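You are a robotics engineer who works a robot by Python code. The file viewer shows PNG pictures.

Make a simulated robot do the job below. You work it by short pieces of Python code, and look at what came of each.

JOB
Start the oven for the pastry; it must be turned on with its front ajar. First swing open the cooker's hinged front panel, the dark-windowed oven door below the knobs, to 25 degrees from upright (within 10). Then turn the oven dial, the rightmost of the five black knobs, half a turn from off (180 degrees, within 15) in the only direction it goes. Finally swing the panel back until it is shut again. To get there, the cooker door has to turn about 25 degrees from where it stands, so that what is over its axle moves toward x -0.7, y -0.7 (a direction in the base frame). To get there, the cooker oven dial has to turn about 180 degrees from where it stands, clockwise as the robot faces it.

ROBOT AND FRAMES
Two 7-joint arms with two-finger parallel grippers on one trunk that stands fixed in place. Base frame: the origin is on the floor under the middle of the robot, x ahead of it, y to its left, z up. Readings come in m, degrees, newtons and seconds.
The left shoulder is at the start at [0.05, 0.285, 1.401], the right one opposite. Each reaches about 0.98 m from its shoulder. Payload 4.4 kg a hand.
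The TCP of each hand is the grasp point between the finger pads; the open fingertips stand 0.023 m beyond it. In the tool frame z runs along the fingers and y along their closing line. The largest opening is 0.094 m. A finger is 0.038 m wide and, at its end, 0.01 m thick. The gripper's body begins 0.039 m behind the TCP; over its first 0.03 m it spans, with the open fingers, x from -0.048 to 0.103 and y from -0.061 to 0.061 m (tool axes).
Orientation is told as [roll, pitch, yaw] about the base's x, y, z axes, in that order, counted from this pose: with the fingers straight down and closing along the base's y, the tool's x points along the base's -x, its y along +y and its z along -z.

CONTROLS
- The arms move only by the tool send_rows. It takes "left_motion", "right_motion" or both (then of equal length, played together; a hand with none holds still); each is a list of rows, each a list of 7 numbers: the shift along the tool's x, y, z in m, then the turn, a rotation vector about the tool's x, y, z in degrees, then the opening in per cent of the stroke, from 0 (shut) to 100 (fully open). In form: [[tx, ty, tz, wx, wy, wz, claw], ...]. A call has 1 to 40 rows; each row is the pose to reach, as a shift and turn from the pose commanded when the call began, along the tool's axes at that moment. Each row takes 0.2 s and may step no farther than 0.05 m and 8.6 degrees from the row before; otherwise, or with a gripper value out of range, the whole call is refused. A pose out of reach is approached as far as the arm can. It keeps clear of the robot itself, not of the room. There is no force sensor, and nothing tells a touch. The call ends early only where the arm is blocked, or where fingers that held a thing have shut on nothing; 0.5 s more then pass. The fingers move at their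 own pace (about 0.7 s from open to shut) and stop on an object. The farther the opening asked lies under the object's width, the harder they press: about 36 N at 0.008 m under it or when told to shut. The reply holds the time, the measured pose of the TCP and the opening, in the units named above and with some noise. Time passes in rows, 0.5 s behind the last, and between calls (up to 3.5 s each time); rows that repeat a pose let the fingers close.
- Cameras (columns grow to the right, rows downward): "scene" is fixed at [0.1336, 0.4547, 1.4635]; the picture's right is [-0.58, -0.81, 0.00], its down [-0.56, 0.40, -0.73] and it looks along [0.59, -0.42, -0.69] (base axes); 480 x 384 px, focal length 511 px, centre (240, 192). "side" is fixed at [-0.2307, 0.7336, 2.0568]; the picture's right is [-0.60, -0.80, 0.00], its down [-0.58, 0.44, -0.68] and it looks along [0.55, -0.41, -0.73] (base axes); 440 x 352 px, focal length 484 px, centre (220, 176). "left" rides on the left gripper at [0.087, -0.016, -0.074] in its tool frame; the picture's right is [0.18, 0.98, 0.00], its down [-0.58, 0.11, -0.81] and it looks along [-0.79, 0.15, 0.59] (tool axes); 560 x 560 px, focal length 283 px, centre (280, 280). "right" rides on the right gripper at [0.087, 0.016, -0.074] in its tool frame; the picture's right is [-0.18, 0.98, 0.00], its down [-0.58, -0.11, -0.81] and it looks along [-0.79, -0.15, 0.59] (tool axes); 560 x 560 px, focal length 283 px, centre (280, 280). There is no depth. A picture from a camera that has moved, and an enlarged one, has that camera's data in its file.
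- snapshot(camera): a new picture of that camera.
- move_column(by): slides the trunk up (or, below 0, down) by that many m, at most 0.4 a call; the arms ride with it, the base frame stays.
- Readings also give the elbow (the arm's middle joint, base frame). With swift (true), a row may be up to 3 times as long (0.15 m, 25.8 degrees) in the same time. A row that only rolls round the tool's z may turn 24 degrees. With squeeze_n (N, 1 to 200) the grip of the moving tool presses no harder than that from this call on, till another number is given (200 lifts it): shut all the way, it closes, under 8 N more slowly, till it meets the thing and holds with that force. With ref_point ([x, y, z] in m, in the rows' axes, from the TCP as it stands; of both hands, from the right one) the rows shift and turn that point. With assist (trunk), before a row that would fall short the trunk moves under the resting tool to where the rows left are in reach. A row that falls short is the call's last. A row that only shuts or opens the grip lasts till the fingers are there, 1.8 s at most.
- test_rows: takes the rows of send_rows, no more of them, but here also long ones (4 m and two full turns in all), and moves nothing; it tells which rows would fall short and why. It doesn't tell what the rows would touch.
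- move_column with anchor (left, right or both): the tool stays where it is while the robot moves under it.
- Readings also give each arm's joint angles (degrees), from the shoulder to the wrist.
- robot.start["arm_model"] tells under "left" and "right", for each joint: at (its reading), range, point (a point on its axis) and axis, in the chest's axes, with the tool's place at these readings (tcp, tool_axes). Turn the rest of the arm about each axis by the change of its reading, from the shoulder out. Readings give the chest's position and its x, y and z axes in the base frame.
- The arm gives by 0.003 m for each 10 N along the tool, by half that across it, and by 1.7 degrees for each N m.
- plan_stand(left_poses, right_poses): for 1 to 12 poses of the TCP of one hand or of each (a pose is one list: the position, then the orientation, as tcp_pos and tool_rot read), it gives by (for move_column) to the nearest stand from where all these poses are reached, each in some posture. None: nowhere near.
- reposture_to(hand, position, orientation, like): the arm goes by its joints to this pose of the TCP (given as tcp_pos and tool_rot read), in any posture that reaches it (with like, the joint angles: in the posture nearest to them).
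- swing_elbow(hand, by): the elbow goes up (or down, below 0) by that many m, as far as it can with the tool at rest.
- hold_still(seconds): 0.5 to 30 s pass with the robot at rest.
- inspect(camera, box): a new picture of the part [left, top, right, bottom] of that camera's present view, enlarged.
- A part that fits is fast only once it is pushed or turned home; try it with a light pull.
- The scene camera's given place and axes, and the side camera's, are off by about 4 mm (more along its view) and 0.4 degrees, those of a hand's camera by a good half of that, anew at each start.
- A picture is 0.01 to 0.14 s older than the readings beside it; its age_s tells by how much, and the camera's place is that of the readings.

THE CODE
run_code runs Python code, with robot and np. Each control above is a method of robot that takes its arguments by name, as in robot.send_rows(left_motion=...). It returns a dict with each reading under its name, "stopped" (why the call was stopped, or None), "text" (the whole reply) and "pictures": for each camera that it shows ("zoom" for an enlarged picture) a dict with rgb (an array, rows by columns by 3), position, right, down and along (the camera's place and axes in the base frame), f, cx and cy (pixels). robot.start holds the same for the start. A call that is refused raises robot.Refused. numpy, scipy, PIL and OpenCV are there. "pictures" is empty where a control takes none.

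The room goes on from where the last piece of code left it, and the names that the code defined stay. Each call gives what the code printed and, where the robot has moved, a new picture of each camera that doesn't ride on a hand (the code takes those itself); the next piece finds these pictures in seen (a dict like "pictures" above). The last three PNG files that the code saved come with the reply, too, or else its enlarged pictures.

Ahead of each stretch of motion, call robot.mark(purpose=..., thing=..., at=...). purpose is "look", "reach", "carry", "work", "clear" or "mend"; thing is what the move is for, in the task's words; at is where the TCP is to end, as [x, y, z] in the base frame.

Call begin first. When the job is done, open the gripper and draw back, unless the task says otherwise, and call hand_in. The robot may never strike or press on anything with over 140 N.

Request:
begin()

```text
The code runs in /workdir/runs/start0.
time_s: 0.0
left_tcp_pos: [0.5367, 0.4266, 0.9941]
left_tool_rot: [-0.1, 0.0, 0.0]
left_grip_width: 0.094
left_joint angles: [23.6, 50.4, -33.8, 99.1, 54.1, -91.9, 28.2]
left_elbow: [0.1778, 0.6035, 1.1574]
right_tcp_pos: [0.5086, -0.0486, 1.0464]
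right_tool_rot: [-0.1, 0.0, 0.0]
right_grip_width: 0.0941
right_joint angles: [55.0, 22.1, -75.3, 101.3, -121.6, 95.9, -106.8]
right_elbow: [0.3778, -0.4264, 1.1771]
trunk travel left (down, up): [-0.48, 0.083]
chest position: [0.0001, 0.0002, 1.401]
chest axes: [[1.0, 0.0, 0.0], [0.0, 1.0, 0.0], [0.0, 0.0, 1.0]]
at 0 s; pictures: scene, side
```

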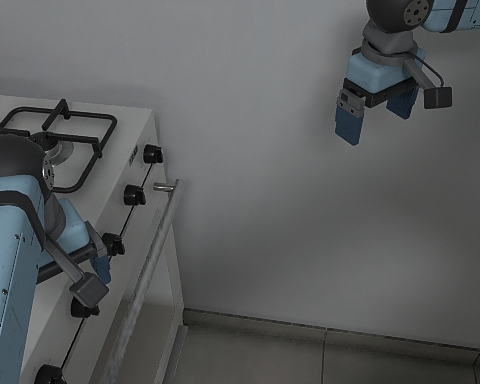

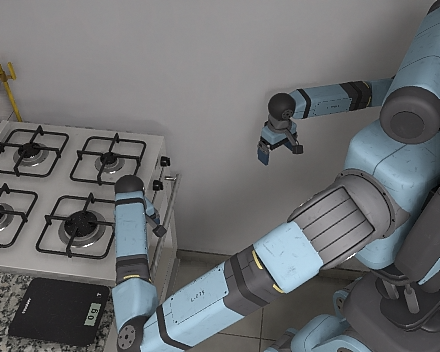

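```python
from PIL import Image
import json
print(robot.start.keys())
print(robot.start['text'])
print(json.dumps(robot.start['arm_model'],default=lambda o:o.tolist()))
P={}
for c in ['scene','side','left','right']:
    r=robot.snapshot(camera=c); P[c]=r['pictures'][c]
    print(c,{k:v for k,v in P[c].items() if k!='rgb'})
def save(p,n,s=1):
    im=Image.fromarray(p['rgb'] if isinstance(p,dict) else p)
    if s!=1: im=im.resize((int(im.width*s),int(im.height*s)),Image.LANCZOS)
    im.save(n)
save(P['left'],'l.png',1.6);save(P['right'],'r.png',1.6);save(P['scene'],'s.png',2)
```

```text
dict_keys(['stopped', 'text', 'time_s', 'left_tcp_pos', 'left_tool_rot', 'left_grip_width', 'left_joint angles', 'left_elbow', 'right_tcp_pos', 'right_tool_rot', 'right_grip_width', 'right_joint angles', 'right_elbow', 'trunk travel left (down, up)', 'chest position', 'chest axes', 'pictures', 'arm_model'])
time_s: 0.0
left_tcp_pos: [0.5367, 0.4266, 0.9941]
left_tool_rot: [-0.1, 0.0, 0.0]
left_grip_width: 0.094
left_joint angles: [23.6, 50.4, -33.8, 99.1, 54.1, -91.9, 28.2]
left_elbow: [0.1778, 0.6035, 1.1574]
right_tcp_pos: [0.5086, -0.0486, 1.0464]
right_tool_rot: [-0.1, 0.0, 0.0]
right_grip_width: 0.0941
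right_joint angles: [55.0, 22.1, -75.3, 101.3, -121.6, 95.9, -106.8]
right_elbow: [0.3778, -0.4264, 1.1771]
trunk travel left (down, up): [-0.48, 0.083]
chest position: [0.0001, 0.0002, 1.401]
chest axes: [[1.0, 0.0, 0.0], [0.0, 1.0, 0.0], [0.0, 0.0, 1.0]]
{"left": {"at": [23.64, 50.45, -33.84, 99.12, 54.13, -91.89, 28.21], "range": [[-66.0, 170.0], [-23.0, 147.0], [-147.0, 147.0], [2.0, 144.0], [-164.0, 164.0], [-115.0, 115.0], [-172.0, 172.0]], "point": [[0.05, 0.2094, 0.0], [0.05, 0.285, 0.0], [0.0822, 0.3822, -0.0735], [0.1759, 0.6017, -0.2462], [0.2966, 0.5554, -0.2537], [0.5362, 0.4269, -0.2448], [0.5362, 0.4269, -0.2998]], "axis": [[0.0, -1.0, 0.0], [0.9161, 0.0, 0.401], [-0.2553, -0.771, 0.5834], [-0.2534, -0.5289, -0.81], [-0.8808, 0.4724, -0.0329], [-0.4727, -0.8812, -0.0001], [0.0, -0.0002, 1.0]], "slides": [false, false, false, false, false, false, false], "tcp": [0.5362, 0.4269, -0.4068], "tool_axes": [[-1.0, 0.0, 0.0], [0.0, 1.0, 0.0002], [0.0, 0.0002, -1.0]]}, "right": {"at": [54.98, 22.12, -75.33, 101.27, -121.63, 95.88, -106.77], "range": [[-66.0, 170.0], [-23.0, 147.0], [-147.0, 147.0], [2.0, 144.0], [-164.0, 164.0], [-115.0, 115.0], [-172.0, 172.0]], "point": [[0.05, -0.2094, 0.0], [0.05, -0.285, 0.0], [0.1456, -0.3324, -0.067], [0.3775, -0.4252, -0.2233], [0.4309, -0.3072, -0.2207], [0.5089, -0.0481, -0.1928], [0.5089, -0.0481, -0.2478]], "axis": [[0.0, -1.0, 0.0], [-0.5739, 0.0, -0.8189], [0.7587, -0.3765, -0.5316], [0.477, -0.2347, 0.847], [0.2869, 0.9525, 0.1023], [-0.9575, 0.2884, 0.0001], [-0.0001, 0.0, -1.0]], "slides": [false, false, false, false, false, false, false], "tcp": [0.5089, -0.0481, -0.3548], "tool_axes": [[-1.0, -0.0001, 0.0001], [-0.0001, 1.0, 0.0], [-0.0001, 0.0, -1.0]]}}
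scene {'position': array([0.1336, 0.4547, 1.4635]), 'right': array([-0.5836, -0.812 ,  0.    ]), 'down': array([-0.5581,  0.4011, -0.7264]), 'along': array([ 0.5899, -0.424 , -0.6873]), 'f': 511.0, 'cx': 240.0, 'cy': 192.0, 'age_s': 0.014}
side {'position': array([-0.2307,  0.7336,  2.0568]), 'right': array([-0.6008, -0.7994,  0.    ]), 'down': array([-0.5839,  0.4388, -0.683 ]), 'along': array([ 0.546 , -0.4103, -0.7304]), 'f': 483.6, 'cx': 220.0, 'cy': 176.0, 'age_s': 0.033}
left {'position': array([0.4484, 0.4099, 1.0686]), 'right': array([-1.848e-01,  9.828e-01,  9.000e-04]), 'down': array([0.5811, 0.1086, 0.8065]), 'along': array([ 0.7925,  0.1496, -0.5912]), 'f': 283.4, 'cx': 280.0, 'cy': 280.0, 'age_s': 0.044}
right {'position': array([ 0.4231, -0.0306,  1.12  ]), 'right': array([ 0.1851,  0.9827, -0.    ]), 'down': array([ 0.581 , -0.1094,  0.8065]), 'along': array([ 0.7926, -0.1494, -0.5912]), 'f': 283.4, 'cx': 280.0, 'cy': 280.0, 'age_s': 0.02}
at 0 s; pictures: l.png, r.png, s.png
```

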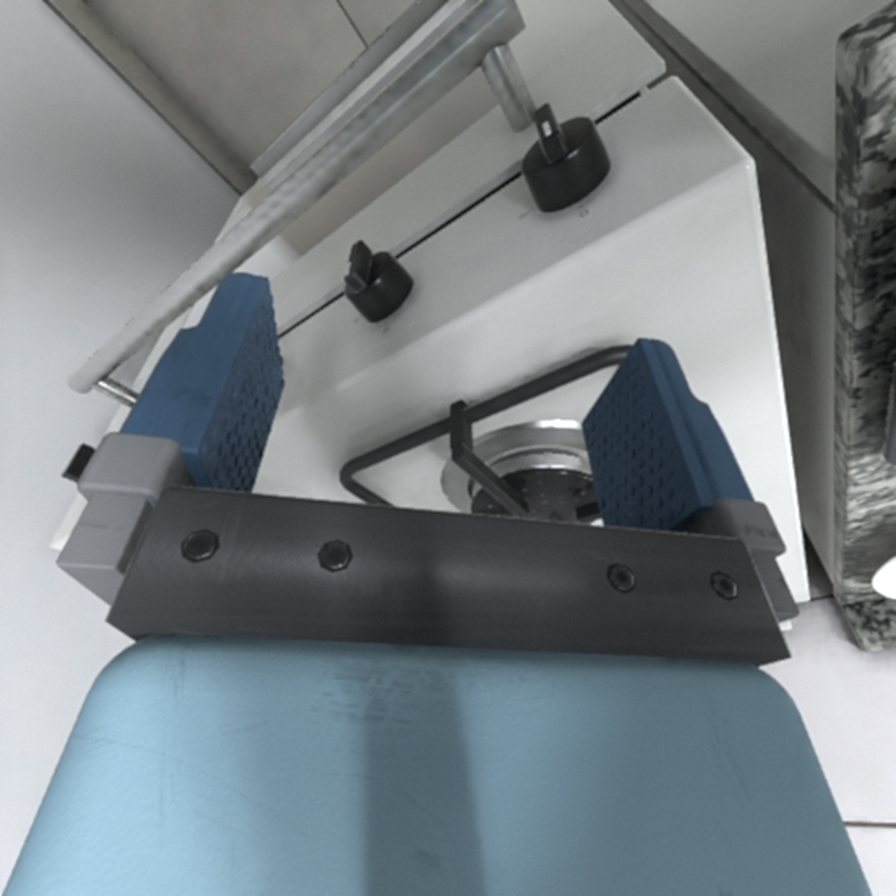

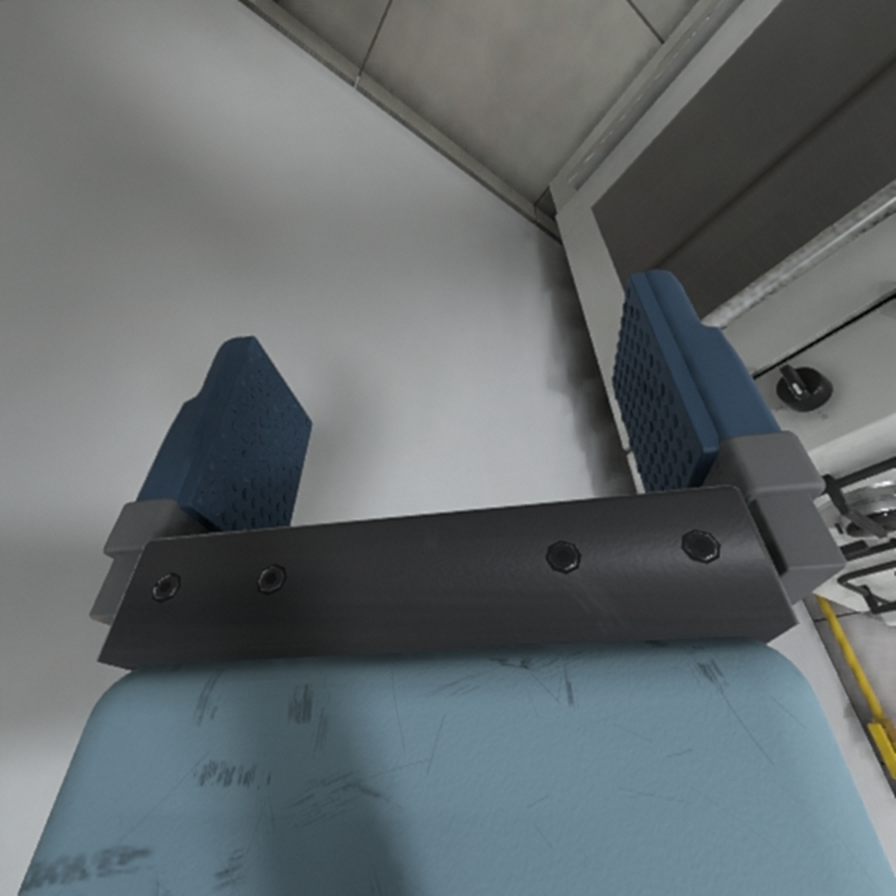

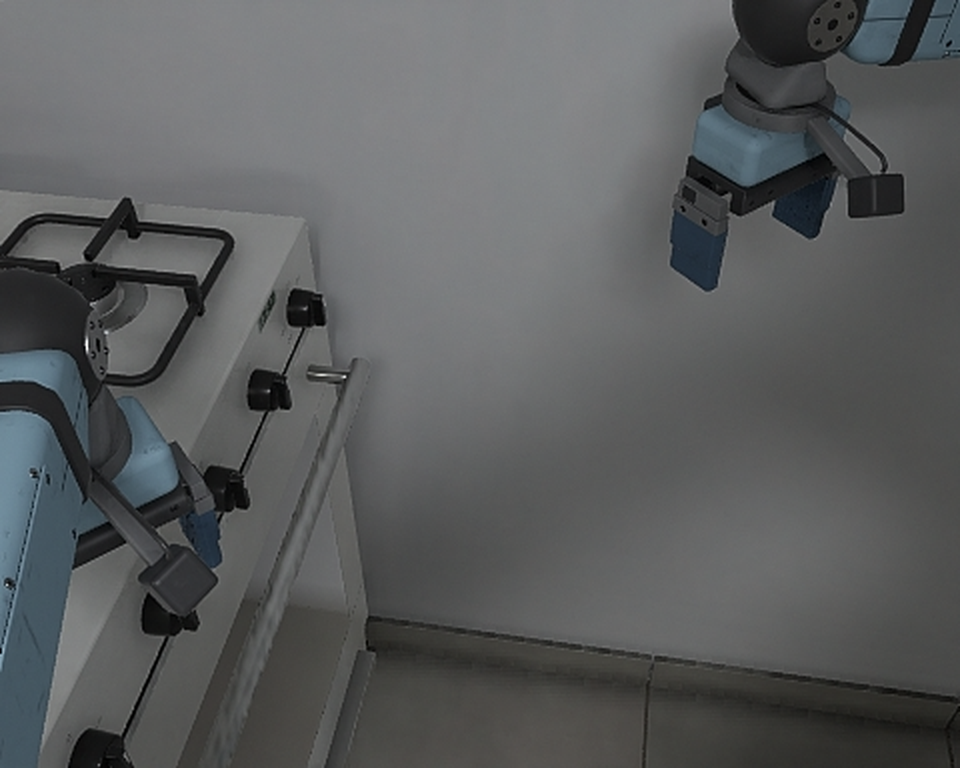

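```python
Z={}
def zoom(cam,box,name):
    r=robot.inspect(camera=cam,box=box); p=r['pictures']['zoom']; Z[name]=p
    print(name,p['rgb'].shape,{k:v for k,v in p.items() if k!='rgb'})
    save(p,name+'.png',1 if p['rgb'].shape[1]>700 else 2); return p
zoom('scene',[100,95,220,215],'z1')
zoom('side',[120,120,200,200],'z2')
zoom('scene',[0,230,200,384],'z3')
```

```text
z1 (384, 480, 3) {'position': array([0.1336, 0.4547, 1.4635]), 'right': array([-0.5836, -0.812 ,  0.    ]), 'down': array([-0.5581,  0.4011, -0.7264]), 'along': array([ 0.5899, -0.424 , -0.6873]), 'f': 1635.1, 'cx': 496.0, 'cy': 310.4, 'age_s': 0.014}
z2 (352, 440, 3) {'position': array([-0.2307,  0.7336,  2.0568]), 'right': array([-0.6008, -0.7994,  0.    ]), 'down': array([-0.5839,  0.4388, -0.683 ]), 'along': array([ 0.546 , -0.4103, -0.7304]), 'f': 2127.6, 'cx': 484.0, 'cy': 246.4, 'age_s': 0.033}
z3 (384, 480, 3) {'position': array([0.1336, 0.4547, 1.4635]), 'right': array([-0.5836, -0.812 ,  0.    ]), 'down': array([-0.5581,  0.4011, -0.7264]), 'along': array([ 0.5899, -0.424 , -0.6873]), 'f': 1226.3, 'cx': 576.0, 'cy': -76.8, 'age_s': 0.014}
at 0 s; pictures: z1.png, z2.png, z3.png
```

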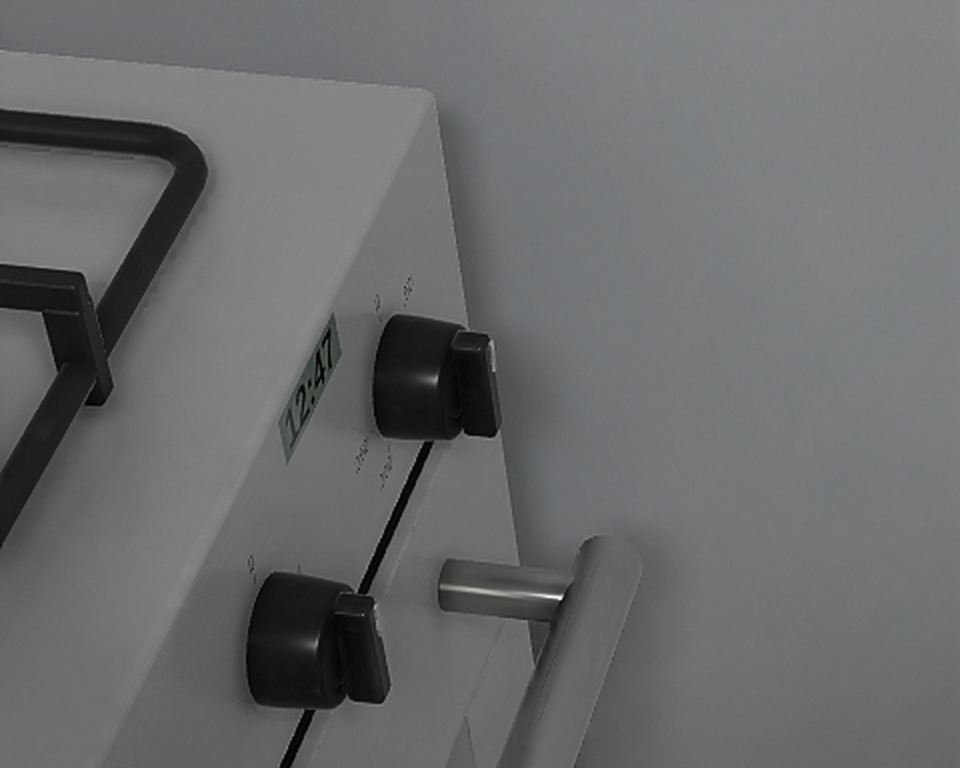

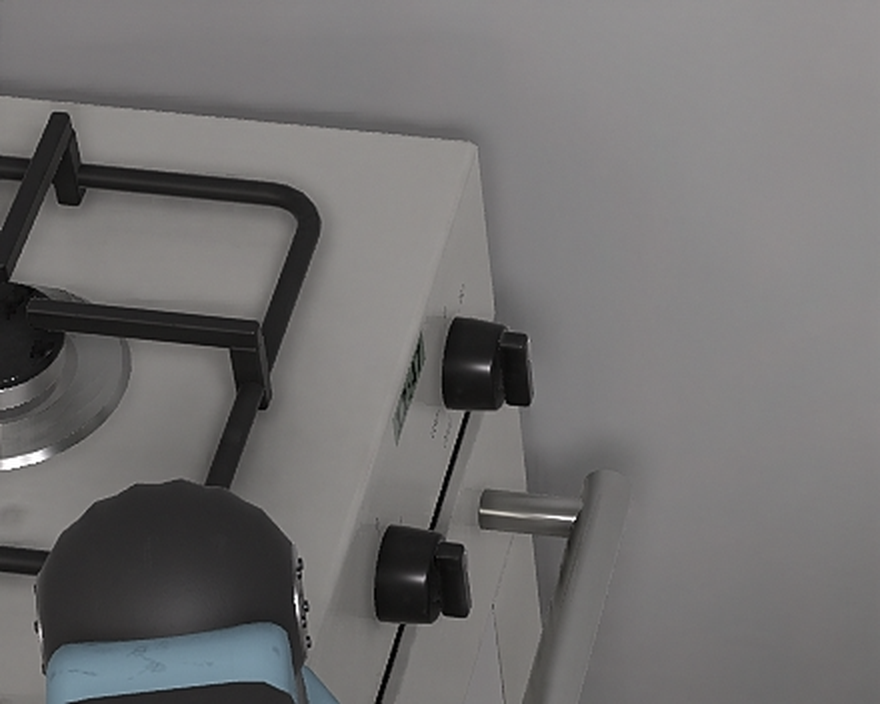

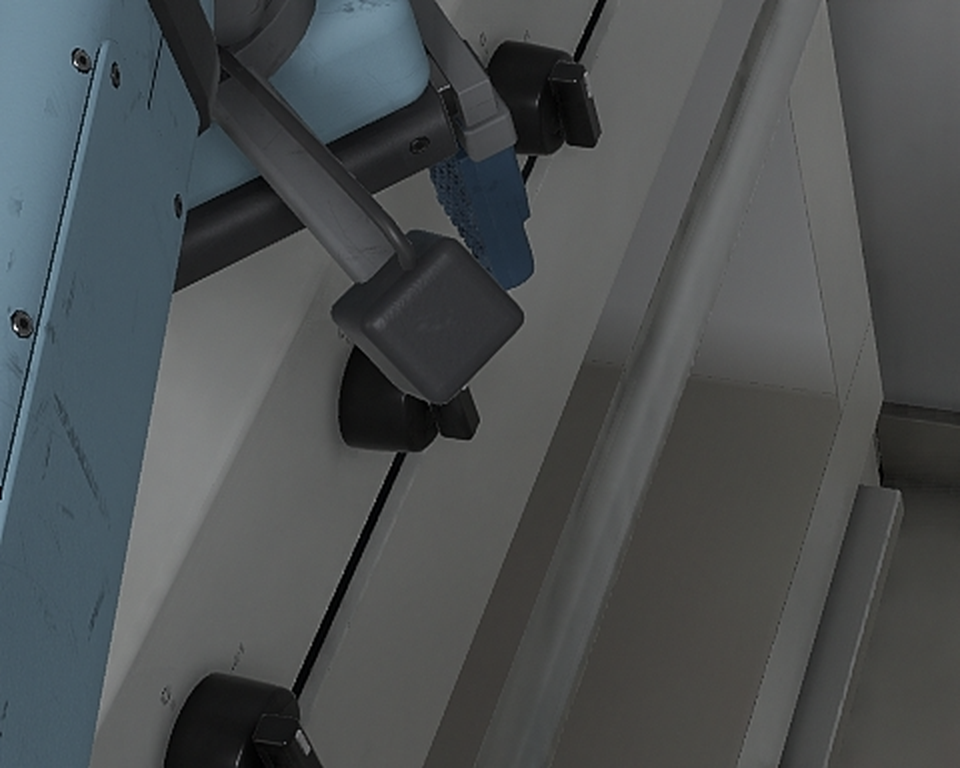

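```python
zoom('left',[270,0,490,220],'z4')
zoom('left',[20,200,160,340],'z5')
zoom('right',[300,0,560,260],'z6')
```

```text
z4 (560, 560, 3) {'position': array([0.4484, 0.4099, 1.0686]), 'right': array([-1.848e-01,  9.828e-01,  9.000e-04]), 'down': array([0.5811, 0.1086, 0.8065]), 'along': array([ 0.7925,  0.1496, -0.5912]), 'f': 721.3, 'cx': 25.5, 'cy': 712.7, 'age_s': 0.044}
z5 (560, 560, 3) {'position': array([0.4484, 0.4099, 1.0686]), 'right': array([-1.848e-01,  9.828e-01,  9.000e-04]), 'down': array([0.5811, 0.1086, 0.8065]), 'along': array([ 0.7925,  0.1496, -0.5912]), 'f': 1133.4, 'cx': 1040.0, 'cy': 320.0, 'age_s': 0.044}
z6 (560, 560, 3) {'position': array([ 0.4231, -0.0306,  1.12  ]), 'right': array([ 0.1851,  0.9827, -0.    ]), 'down': array([ 0.581 , -0.1094,  0.8065]), 'along': array([ 0.7926, -0.1494, -0.5912]), 'f': 610.3, 'cx': -43.1, 'cy': 603.1, 'age_s': 0.02}
at 0 s; pictures: z4.png, z5.png, z6.png
```

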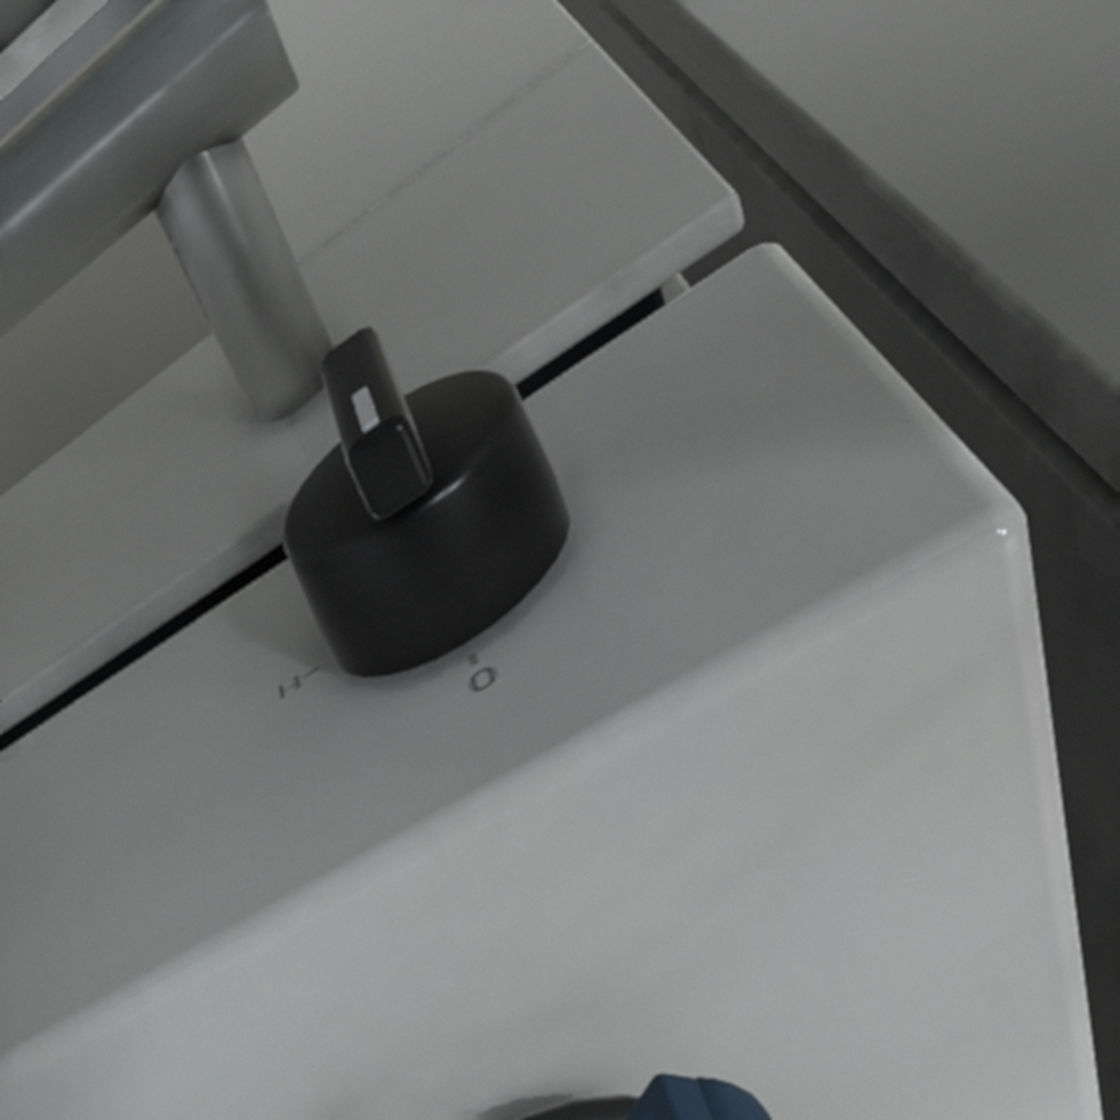

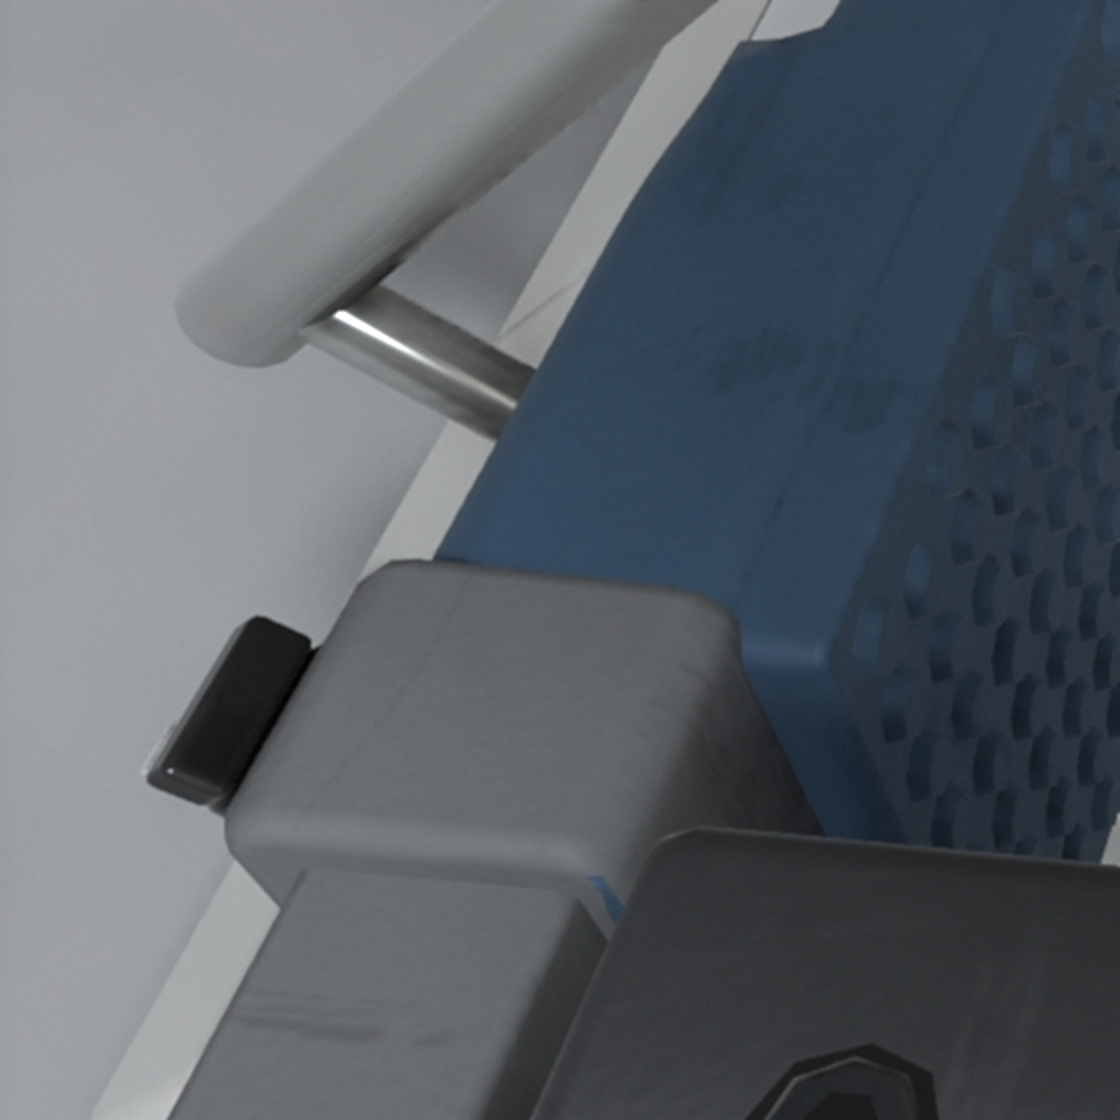

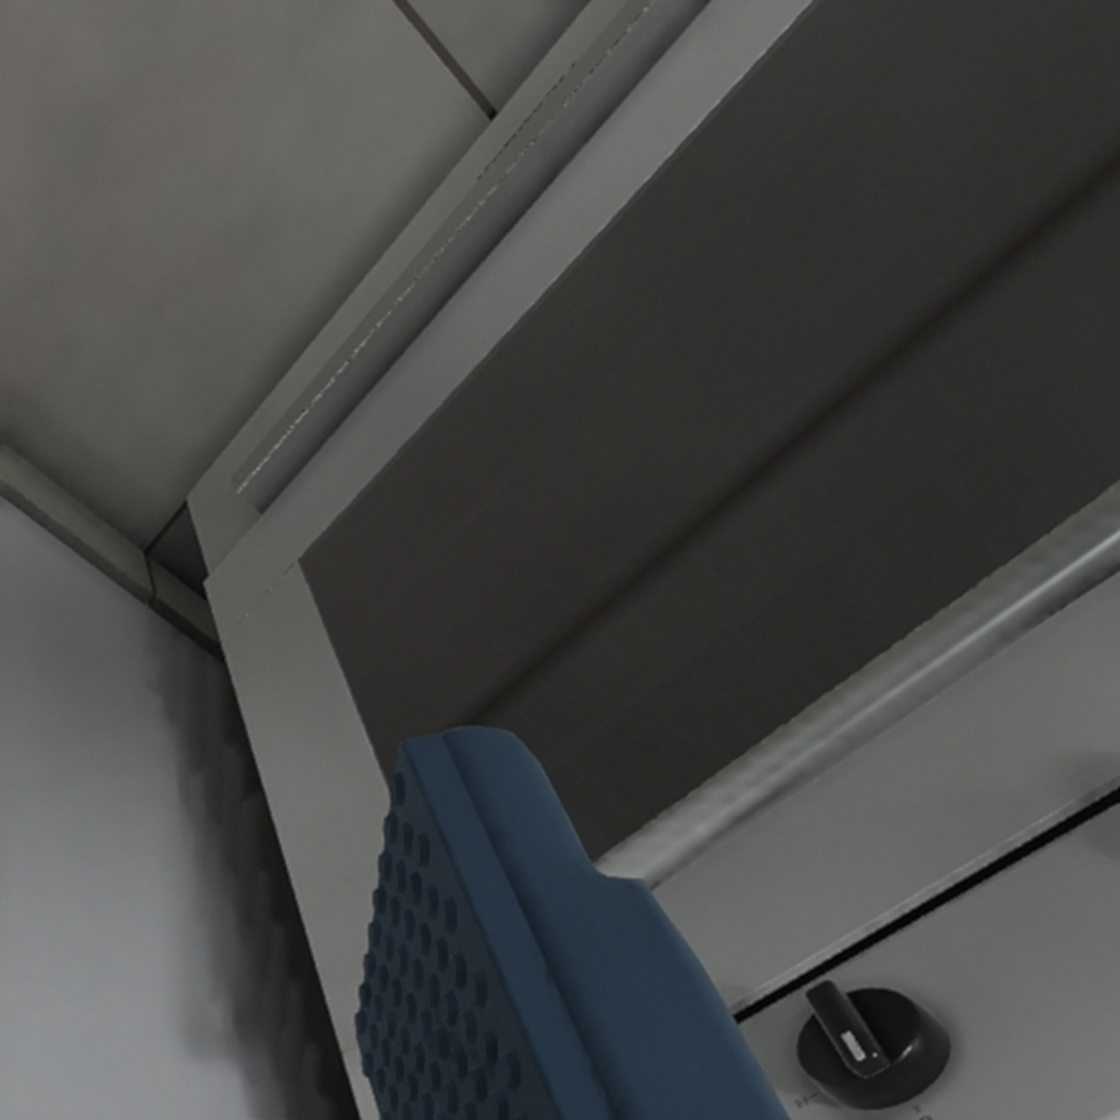

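```python
np.set_printoptions(precision=4,suppress=True)
def ray(p,u,v):
    d=p['along']+p['right']*(u-p['cx'])/p['f']+p['down']*(v-p['cy'])/p['f']
    return np.array(p['position']),d/np.linalg.norm(d)
def proj(p,X):
    d=np.array(X)-p['position']; z=d@p['along']
    return np.array([p['cx']+p['f']*(d@p['right'])/z,p['cy']+p['f']*(d@p['down'])/z])
def tri(*rays):
    A=np.zeros((3,3));b=np.zeros(3)
    for o,d in rays:
        M=np.eye(3)-np.outer(d,d);A+=M;b+=M@o
    X=np.linalg.solve(A,b)
    return X,[round(float(np.linalg.norm(np.cross(X-o,d))),4) for o,d in rays]
def zr(n,u,v): return ray(Z[n],u/2,v/2)
def pr(n,u,v,s): return ray(P[n],u/s,v/s)
def plane(r,p0,n):
    o,d=r; return o+d*((np.array(p0)-o)@n)/(d@np.array(n))
print('dial mark',tri(zr('z1',493,355),zr('z5',160,748),zr('z2',528,350)))
print('dial bar bottom',tri(zr('z1',498,435),zr('z5',258,618),zr('z2',532,404)))
print('handle R end',tri(zr('z1',611,563),zr('z5',243,315),zr('z2',607,492)))
print('corner R',tri(zr('z1',432,93),zr('z2',476,144),pr('left',51,546,1.6)))
print('k1 mark',tri(zr('z3',303,742),zr('z4',365,409)))
print('k4 mark',tri(zr('z1',379,618),zr('z6',853,1046)))
print('k3 mark',tri(zr('z3',589,86),zr('z6',853,1046)))
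print('window BR',tri(zr('z3',840,410),zr('z6',299,560)))
print('door BR',tri(zr('z3',882,400),zr('z6',205,582)))
```

```text
dial mark (array([0.8445, 0.1368, 0.845 ]), [0.0087, 0.0015, 0.0098])
dial bar bottom (array([0.8453, 0.1383, 0.8142]), [0.0085, 0.0005, 0.0089])
handle R end (array([0.842 , 0.1074, 0.7455]), [0.0099, 0.0011, 0.0103])
corner R (array([0.921 , 0.11  , 0.8863]), [0.0083, 0.0088, 0.0008])
k1 mark (array([0.508 , 0.459 , 0.8606]), [0.0028, 0.0028])
k4 mark (array([0.7586, 0.2115, 0.8489]), [0.0009, 0.0009])
k3 mark (array([0.7882, 0.2605, 0.777 ]), [0.0373, 0.0373])
window BR (array([0.8593, 0.1447, 0.3049]), [0.001, 0.001])
door BR (array([0.9095, 0.0965, 0.2142]), [0.0006, 0.0006])
at 0 s; pictures: none, as the robot has not moved
```

```python
zoom('left',[190,130,290,230],'z7')
zoom('left',[130,0,330,200],'z8')
zoom('side',[130,190,290,350],'z9')
```

```text
z7 (560, 560, 3) {'position': array([0.4484, 0.4099, 1.0686]), 'right': array([-0.1848,  0.9828,  0.0009]), 'down': array([0.5811, 0.1086, 0.8065]), 'along': array([ 0.7925,  0.1496, -0.5912]), 'f': 1586.8, 'cx': 504.0, 'cy': 840.0, 'age_s': 0.044}
z8 (560, 560, 3) {'position': array([0.4484, 0.4099, 1.0686]), 'right': array([-0.1848,  0.9828,  0.0009]), 'down': array([0.5811, 0.1086, 0.8065]), 'along': array([ 0.7925,  0.1496, -0.5912]), 'f': 793.4, 'cx': 420.0, 'cy': 784.0, 'age_s': 0.044}
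z9 (352, 440, 3) {'position': array([-0.2307,  0.7336,  2.0568]), 'right': array([-0.6008, -0.7994,  0.    ]), 'down': array([-0.5839,  0.4388, -0.683 ]), 'along': array([ 0.546 , -0.4103, -0.7304]), 'f': 1063.8, 'cx': 242.0, 'cy': -30.8, 'age_s': 0.033}
at 0 s; pictures: z7.png, z8.png, z9.png
```

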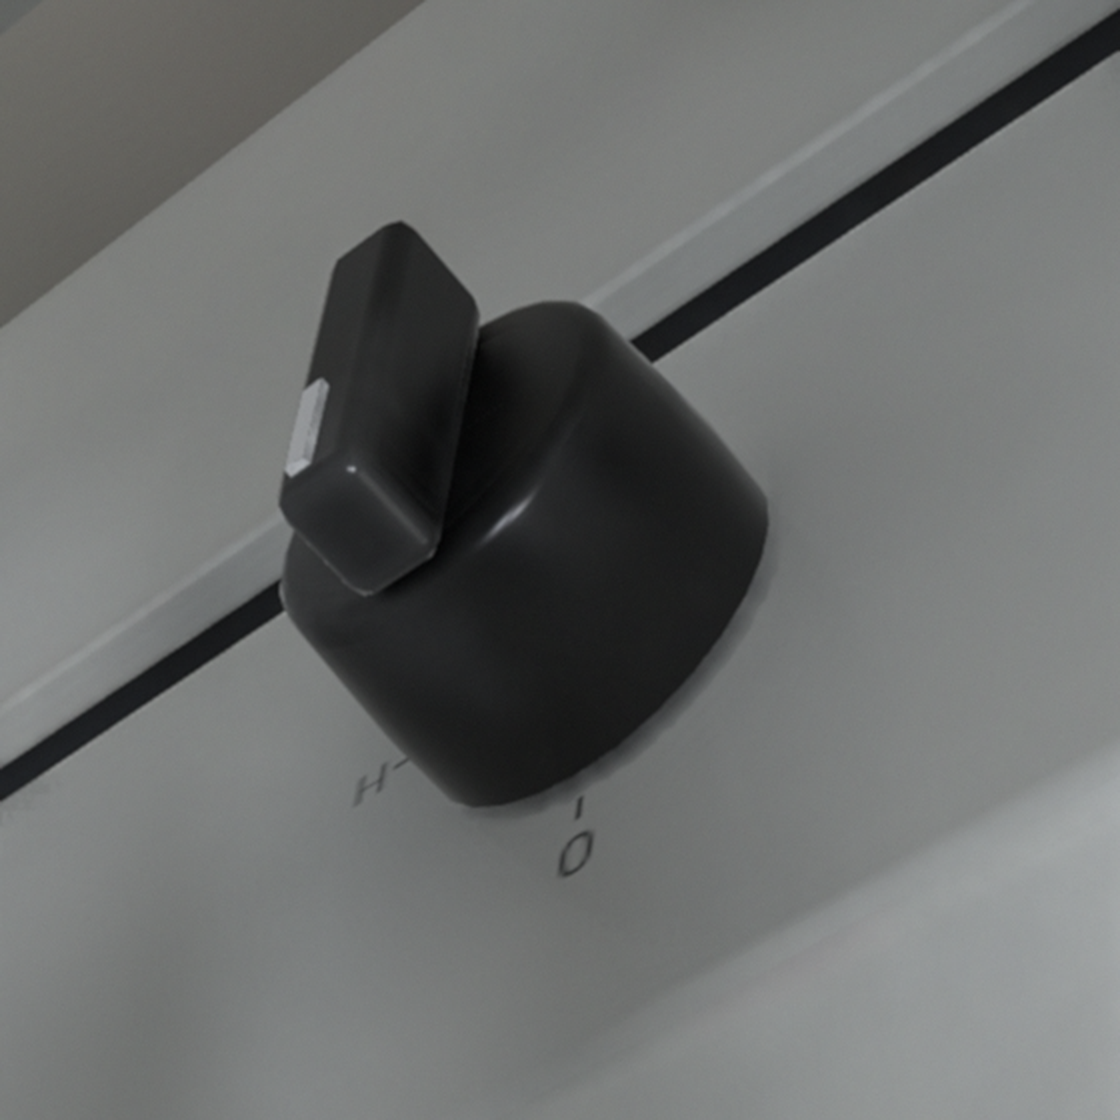

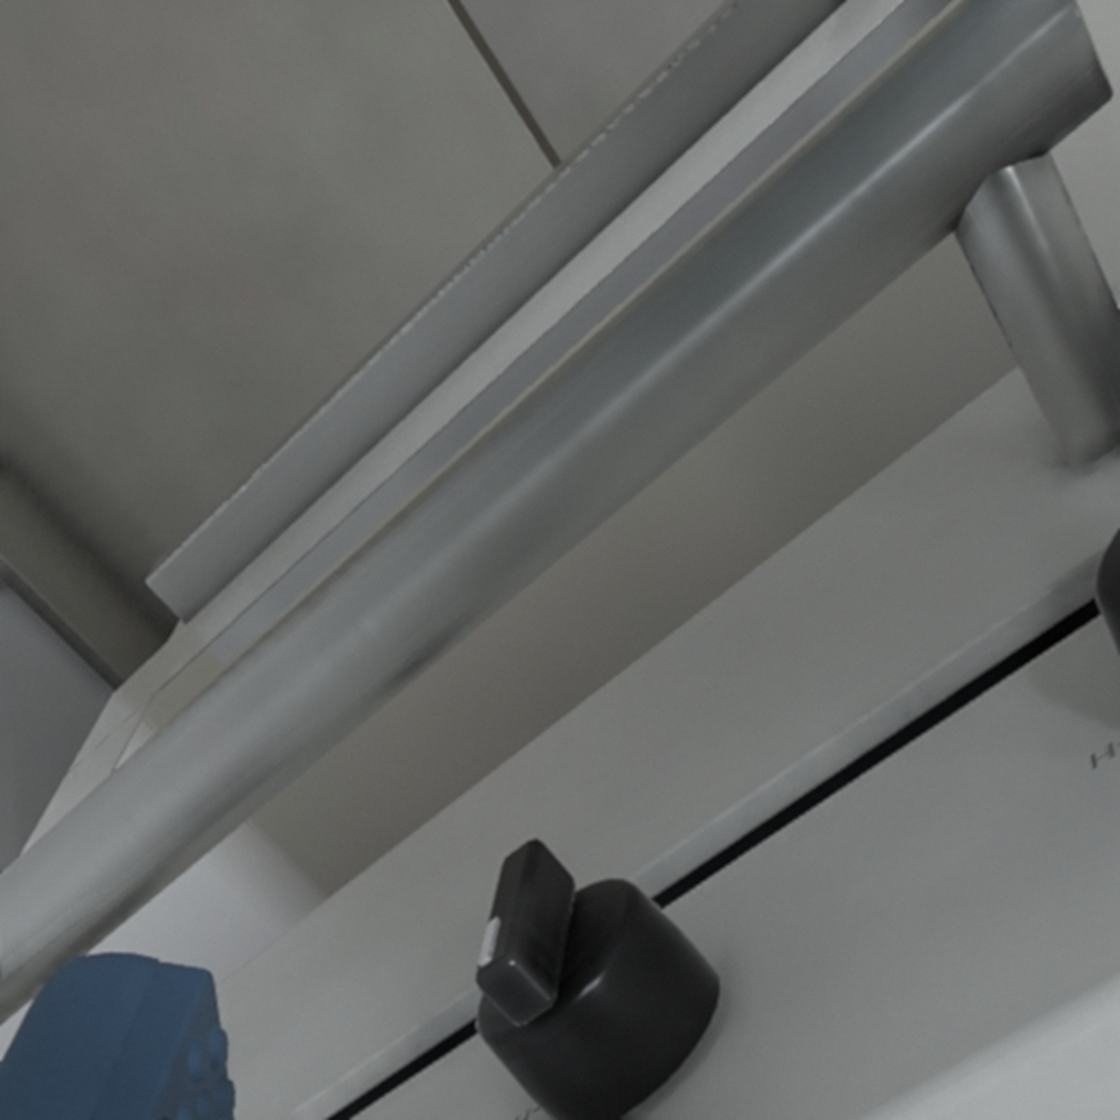

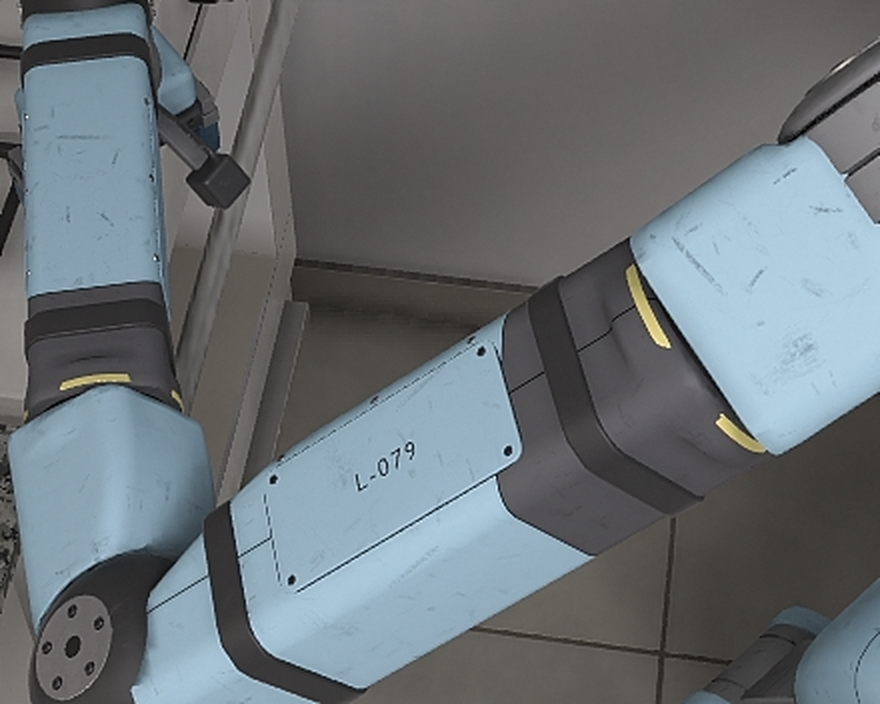

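```python
from scipy.optimize import least_squares
from scipy.spatial.transform import Rotation as Rot
camof={'z1':'scene','z3':'scene','z2':'side','z9':'side','z4':'left','z5':'left','z7':'left','z8':'left','z6':'right'}
for c in P: Z[c]=P[c]; camof[c]=c
names=dict(x0=.70,y0=.32,a=45,sp=.117,dm=.035,zm=.85,W=.3,zt=.9,Lh=.23,dh=.06,zh=.75,rh=.01,Wd=.3,dd=.01,zdt=.79,zdb=.21,zpb=.8,stile=0.0,Ww=.24,zwb=.3)
keys=list(names); cams=['scene','side','left','right']
def frame(m):
    a=np.radians(m['a']); return np.array([m['x0'],m['y0'],0]),np.array([np.sin(a),-np.cos(a),0]),np.array([-np.cos(a),-np.sin(a),0])
def Wp(m,s,d,z):
    o,u,n=frame(m); return o+u*s+n*d+np.array([0,0,z])
pts=[] # (fn, pic,u,v (px), sigma px)
def ap(fn,l):
    for t in l: pts.append((fn,t[0],t[1]/2,t[2]/2,(t[3] if len(t)>3 else 3)/2))
mk=lambda i:(lambda m:((i-3)*m['sp'],m['dm'],m['zm']))
ap(mk(1),[('z3',303,742),('z4',365,409)]);ap(mk(2),[('z7',303,426)]);ap(mk(3),[('z3',589,86)])
ap(mk(4),[('z1',379,618),('z6',853,1046),('z2',465,562,6)]);ap(mk(5),[('z1',493,355),('z5',160,748),('z2',528,350,6)])
ap(lambda m:(m['W'],0,m['zt']),[('z1',434,90,5),('z2',477,142,5),('left',50*1.25,547*1.25,3)])
ap(lambda m:(-m['W'],0,m['zt']),[('z4',1028,515,10)])
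ap(lambda m:(-m['Wd'],m['dd'],m['zdt']),[('z4',740,193,4)])
ap(lambda m:(m['Wd'],m['dd'],m['zdb']),[('z3',882,400),('z6',205,582),('z8',115,690,5),('z9',297,257,5)])
ap(lambda m:(m['Lh'],m['dh'],m['zh']),[('z1',611,563,5),('z5',243,315,8),('z2',607,492,5)])
ap(lambda m:(m['Ww'],m['dd'],m['zwb']),[('z3',840,410),('z6',299,560)])
lines=[] # along-s lines: fn->(d,z,r)
def al(fn,l):
    for t in l: lines.append((fn,t[0],t[1]/2,t[2]/2,(t[3] if len(t)>3 else 3)/2))
al(lambda m:(m['dh'],m['zh'],m['rh']),[('z8',1112,95),('z8',955,230),('z8',90,950),('z8',0,875),('z8',960,0,8),('z3',770,0),('z3',620,378),('z3',475,768),('z3',822,0),('z3',690,375),('z3',553,768),('z1',580,550),('z1',500,768),('z1',643,572),('z1',572,768),('z6',1120,482),('z6',600,862),('z6',1120,570),('z6',655,885),('z5',490,0),('z5',715,0)])
al(lambda m:(0,m['zpb'],0),[('z4',0,750),('z4',665,305),('z7',0,800),('z7',1120,52),('z1',425,442),('z1',280,768),('z3',395,455),('z3',292,692),('z6',737,1024),('z6',1120,803)])
def cray(x,pic,u,v,keys_=None):
    p=Z[pic]; i=cams.index(camof[pic]); e=x[len(keys)+6*i:len(keys)+6*i+6]
    B=np.array([p['right'],p['down'],p['along']]).T
    dc=np.array([(u-p['cx'])/p['f'],(v-p['cy'])/p['f'],1]);dc/=np.linalg.norm(dc)
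    return p['position']+B@e[:3], B@Rot.from_rotvec(e[3:]).apply(dc)
def res(x):
    m=dict(zip(keys,x)); r=[]; o_,u_,n_=frame(m)
    for fn,pic,u,v,sg in pts:
        o,d=cray(x,pic,u,v); X=Wp(m,*fn(m))-o
        r+=list(np.cross(X/np.linalg.norm(X),d)*Z[pic]['f']/sg)
    for fn,pic,u,v,sg in lines:
        o,d=cray(x,pic,u,v); dd,zz,rr=fn(m); X=Wp(m,0,dd,zz)-o
        nn=np.cross(d,u_); k=np.linalg.norm(nn); nn/=k; dist=np.linalg.norm(np.cross(X,u_))/k
        e=X@nn; r.append(((abs(e)-rr) if rr else e)/dist*Z[pic]['f']/sg)
    for pic,u,v in [('z6',495,118),('z6',400,0),('z8',558,165),('z8',452,0)]:
        X=plane(cray(x,pic,u/2,v/2),[0,0,0],[0,0,1]); r.append(((X-o_)@u_-m['stile'])/.003)
    for i,c in enumerate(cams):
        e=x[len(keys)+6*i:len(keys)+6*i+6]; k=1 if i<2 else .6
        r+=list(e[:3]/(np.array([.003,.003,.005])*k))+list(e[3:]/(np.radians(.3)*k))
    return np.array(r)
x0=np.r_[list(names.values()),np.zeros(24)]
sol=least_squares(res,x0,x_scale='jac'); X_=sol.x; M=dict(zip(keys,X_))
sd=np.sqrt(np.diag(np.linalg.inv(sol.jac.T@sol.jac)))
for k,v,s in zip(keys,X_,sd): print(k,round(v,4),round(s,4))
print(sol.cost, len(sol.fun), np.round(sol.fun,1))
print(X_[len(keys):].reshape(4,6))
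O,U,N=frame(M)
def loc(X): return np.array([(X-O)@U,(X-O)@N,X[2]])
# wall base
for uv in [(652,682),(900,718),(380,650)]:
    print('skirting foot',loc(plane(cray(X_,'scene',uv[0]/2,uv[1]/2),[0,0,0],[0,0,1])))
for uv in [(145,550),(5,445)]:
    print('skirting foot',loc(plane(cray(X_,'z6',uv[0]/2,uv[1]/2),[0,0,0],[0,0,1])))
for k in ['left_tcp_pos','right_tcp_pos','left_elbow','right_elbow']: print(k,loc(np.array(robot.start[k])))
print('shoulders',loc(np.array([.05,.285,1.4])),loc(np.array([.05,-.285,1.4])))
```

```text
x0 0.7035 0.0026
y0 0.3215 0.0018
a 44.8736 0.154
sp 0.1172 0.0007
dm 0.0331 0.0009
zm 0.8436 0.0023
W 0.2955 0.0023
zt 0.8929 0.0028
Lh 0.2489 0.0029
dh 0.0565 0.0009
zh 0.7471 0.003
rh 0.0106 0.0002
Wd 0.2923 0.0021
dd 0.0076 0.0026
zdt 0.7907 0.0069
zdb 0.2151 0.007
zpb 0.7919 0.003
stile 0.01 0.0022
Ww 0.2306 0.003
zwb 0.2978 0.0074
23.072486711812225 131 [-0.3 -0.8 -0.2  0.7  0.9  0.4 -0.6  0.5 -0.5  0.6  0.5  0.4  0.3 -0.4
  0.5  1.2 -0.3  1.2  0.4  0.1  0.3  0.7 -0.   0.8 -0.2 -0.5  0.3  0.5
  0.2  0.4 -0.8 -0.1 -1.1 -0.9 -0.7 -0.6  0.4  0.5  0.1 -1.3 -0.3 -0.6
 -0.3 -0.7 -0.3 -0.5 -0.1 -0.3 -2.  -1.  -1.2  0.4  0.2  0.2  0.3  0.9
 -0.1 -0.2 -0.2 -0.1  0.2  0.1  0.2  0.3 -0.   0.2  0.3 -0.4  0.3 -0.3
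  0.3 -0.1 -0.1  0.6  0.4 -0.2  0.2 -1.4  0.7 -0.1 -0.1  0.3  1.   0.2
 -0.6  0.1 -0.3 -0.3 -1.   0.1 -0.8  0.3  0.2 -0.5 -0.  -0.2  0.9  0.
  0.   0.4 -0.3 -0.9 -0.4  0.3  0.1 -0.3 -0.1 -0.4  0.  -0.9 -0.9 -0.6
  0.9  0.4 -0.1  0.4  0.5  1.1 -0.1 -0.2  0.1 -0.4  0.6 -0.6 -0.5  0.2
 -0.1  0.5  1.3  1.5  1.4]
[[-0.0011  0.0001 -0.0045 -0.0049 -0.003   0.0045]
 [ 0.0012 -0.0002  0.0019  0.0029  0.0057 -0.0006]
 [-0.0003  0.0002 -0.0012  0.0019 -0.002  -0.0017]
 [ 0.0003 -0.0002  0.0016  0.004   0.0047  0.0044]]
skirting foot [0.3796 0.4335 0.    ]
skirting foot [0.3787 0.8138 0.    ]
skirting foot [ 0.3671 -0.0071  0.    ]
skirting foot [ 0.367  -0.0294  0.    ]
skirting foot [0.37   0.1267 0.    ]
left_tcp_pos [-0.1921  0.0441  0.9941]
right_tcp_pos [0.1248 0.3992 1.0464]
left_elbow [-0.5707  0.1736  1.1574]
right_elbow [0.3002 0.7585 1.1771]
shoulders [-0.4352  0.4889  1.4   ] [-0.0312  0.891   1.4   ]
at 0 s; pictures: none, as the robot has not moved
```

```python
Zv=np.array([0,0,1.])
R0=np.diag([-1.,1,-1])
def R_of(rpy): return Rot.from_euler('xyz',rpy,degrees=True).as_matrix()@R0
def rpy_of(R): return Rot.from_matrix(R@R0.T).as_euler('xyz',degrees=True)
def W(s,d,z): return O+U*s+N*d+Zv*z
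def pose(p,R): return [float(v) for v in np.r_[p,rpy_of(R)]]
HD,HZ=0.0,0.22
def Rleft(th):
    t=np.radians(th); z=-N*np.cos(t)-Zv*np.sin(t); x=-U; return np.array([x,np.cross(z,x),z]).T
def door(phi,s=-0.176,th=40,back=0):
    f=np.radians(phi); a,b=M['dh']-HD,M['zh']-HZ
    R=Rleft(th-phi)
    return W(s,HD+a*np.cos(f)+b*np.sin(f),HZ-a*np.sin(f)+b*np.cos(f))-R[:,2]*back,R
def Rdial(roll):
    z=-N;x=-Zv; return np.array([x,np.cross(z,x),z]).T@Rot.from_euler('z',roll,degrees=True).as_matrix()
pd=W(2*M['sp'],0.046,0.833)
print(pd,door(0)[0],door(25)[0])
r=robot.plan_stand(left_poses=[pose(*door(p)) for p in (0,12,25)],right_poses=[pose(pd,Rdial(a)) for a in (0,90,180)]);print(r['text'])
AM=robot.start['arm_model']
def fk(h,q,cz):
    m=AM[h]; R=np.eye(3); t=np.zeros(3); ps=[]
    for i in range(7):
        p=np.array(m['point'][i]); ax=np.array(m['axis'][i]); ax=ax/np.linalg.norm(ax)
        ps.append(R@p+t+[0,0,cz])
        Ri=Rot.from_rotvec(ax*np.radians(q[i]-m['at'][i])).as_matrix()
        t=t+R@(p-Ri@p); R=R@Ri
    return R@np.array(m['tcp'])+t+[0,0,cz],R@np.array(m['tool_axes']).T,ps
def ik(h,p,R,q0,cz,w=0.0002):
    rg=np.array(AM[h]['range'])
    def f(q):
        pp,RR,_=fk(h,q,cz); return np.r_[(pp-p)*10,Rot.from_matrix(RR@R.T).as_rotvec()*2,(q-q0)*w]
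    s=least_squares(f,np.clip(q0,rg[:,0]+.1,rg[:,1]-.1),bounds=(rg[:,0],rg[:,1]))
    return s.x,np.linalg.norm(s.fun[:6])
from scipy.spatial.transform import Slerp
def interp(p0,R0_,p1,R1,n):
    sl=Slerp([0,1],Rot.from_matrix([R0_,R1])); return [(p0+(p1-p0)*t,sl(t).as_matrix()) for t in np.arange(1,n+1)/n]
S=robot.start
for cz in (1.15,1.1,1.05):
    q=np.array(S['right_joint angles']); p0,Rr,_=fk('right',q,cz)
    print('cz',cz)
    for p,R in interp(p0,Rr,pd,Rdial(0),6)+[(pd,Rdial(a)) for a in (45,90,135,180)]:
        q,e=ik('right',p,R,q,cz); print(np.round(q),round(e,3),loc(fk('right',q,cz)[2][3]))
# door edges
def linefit(obs):
    A=[];b=[]
    for pic,u,v in obs:
        o,d=cray(X_,pic,u/2,v/2); nn=np.cross(d,U); nn/=np.linalg.norm(nn)
        A.append([N@nn,nn[2]]); b.append((o-O)@nn)
    s=np.linalg.lstsq(np.array(A),np.array(b),rcond=None)[0]; return s,np.array(A)@s-b
print('door back top',linefit([('z7',1120,10),('z7',0,768),('z7',633,338),('z6',1120,788),('z6',733,1013)]))
print('door front top',linefit([('z7',1035,0),('z7',0,705),('z7',585,298),('z6',1120,772),('z6',900,905)]))
```

```text
[0.8363 0.1229 0.833 ] [0.5393 0.4064 0.7471] [0.3852 0.253  0.6739]
code7:19: UserWarning: Gimbal lock detected. Setting third angle to zero since it is not possible to uniquely determine all angles.
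  r=robot.plan_stand(left_poses=[pose(*door(p)) for p in (0,12,25)],right_poses=[pose(pd,Rdial(a)) for a in (0,90,180)]);print(r['text'])
by: -0.4
cz 1.15
[  57.   20.  -77.   98. -132.   84. -113.] 0.0 [0.2986 0.7421 0.9359]
[  58.   19.  -77.   93. -141.   70. -118.] 0.0 [0.2942 0.7288 0.9389]
[  58.   16.  -78.   86. -151.   54. -122.] 0.0 [0.2845 0.7135 0.9366]
[  57.   12.  -76.   76. -162.   36. -124.] 0.0 [0.2656 0.6919 0.9287]
[  50.    3.  -60.   60. -164.   16. -147.] 0.0 [0.2015 0.6611 0.8859]
[  57.   -7.  -64.   32. -164.  -15. -149.] 0.0 [0.1669 0.5897 0.9339]
[  59.   -7.  -71.   32. -149.  -16. -111.] 0.0 [0.1749 0.5883 0.9435]
[  61.   -6.  -78.   32. -137.  -17.  -72.] 0.0 [0.1815 0.5863 0.9534]
[  63.   -6.  -84.   32. -126.  -18.  -31.] 0.0 [0.1865 0.5838 0.9631]
[  65.   -6.  -90.   32. -118.  -20.   11.] 0.0 [0.19   0.5811 0.9718]
cz 1.1
[  57.   21.  -76.   98. -131.   85. -113.] 0.0 [0.3001 0.741  0.889 ]
[  59.   19.  -77.   94. -140.   72. -118.] 0.0 [0.2973 0.727  0.8953]
[  59.   17.  -77.   88. -149.   56. -122.] 0.0 [0.2899 0.7117 0.8964]
[  59.   13.  -76.   79. -159.   39. -125.] 0.0 [0.2748 0.6906 0.8927]
[  53.    5.  -63.   65. -164.   20. -142.] 0.0 [0.2237 0.6609 0.8574]
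[  59.   -4.  -64.   42. -164.   -8. -147.] 0.0 [0.1908 0.602  0.8905]
[  61.   -3.  -69.   42. -145.   -9. -116.] 0.0 [0.1991 0.6011 0.9008]
[  63.   -2.  -75.   42. -128.  -10.  -82.] 0.0 [0.2071 0.5995 0.913 ]
[  65.   -2.  -81.   42. -115.  -12.  -44.] 0.0 [0.2139 0.597  0.9261]
[  67.   -2.  -87.   42. -107.  -14.   -2.] 0.0 [0.2185 0.5942 0.9378]
cz 1.05
[  58.   21.  -76.   99. -131.   86. -113.] 0.0 [0.3015 0.7399 0.8421]
[  60.   19.  -76.   95. -139.   73. -118.] 0.0 [0.3003 0.725  0.8518]
[  61.   17.  -76.   90. -148.   59. -123.] 0.0 [0.2947 0.7093 0.8564]
[  61.   14.  -75.   81. -156.   41. -126.] 0.0 [0.2826 0.6885 0.8569]
[  59.    7.  -68.   68. -164.   22. -134.] 0.0 [0.2506 0.6584 0.842 ]
[  61.   -1.  -64.   48. -164.   -2. -144.] 0.0 [0.2109 0.6071 0.8562]
[  62.   -1.  -66.   48. -142.   -2. -119.] 0.0 [0.214  0.6071 0.8603]
[  63.   -1.  -69.   48. -121.   -3.  -93.] 0.0 [0.2187 0.6068 0.867 ]
[  65.    0.  -74.   48. -105.   -5.  -59.] 0.0 [0.2257 0.6058 0.8785]
[ 56.  -5. -49.  48. -82.   7. -61.] 0.0 [0.1792 0.6046 0.8253]
door back top (array([0.0003, 0.7859]), array([ 0.0001, -0.    , -0.0001,  0.0005, -0.0005]))
door front top (array([0.0056, 0.7855]), array([ 0.0005, -0.0002, -0.0004, -0.0003,  0.0003]))
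at 0 s; pictures: scene, side
```

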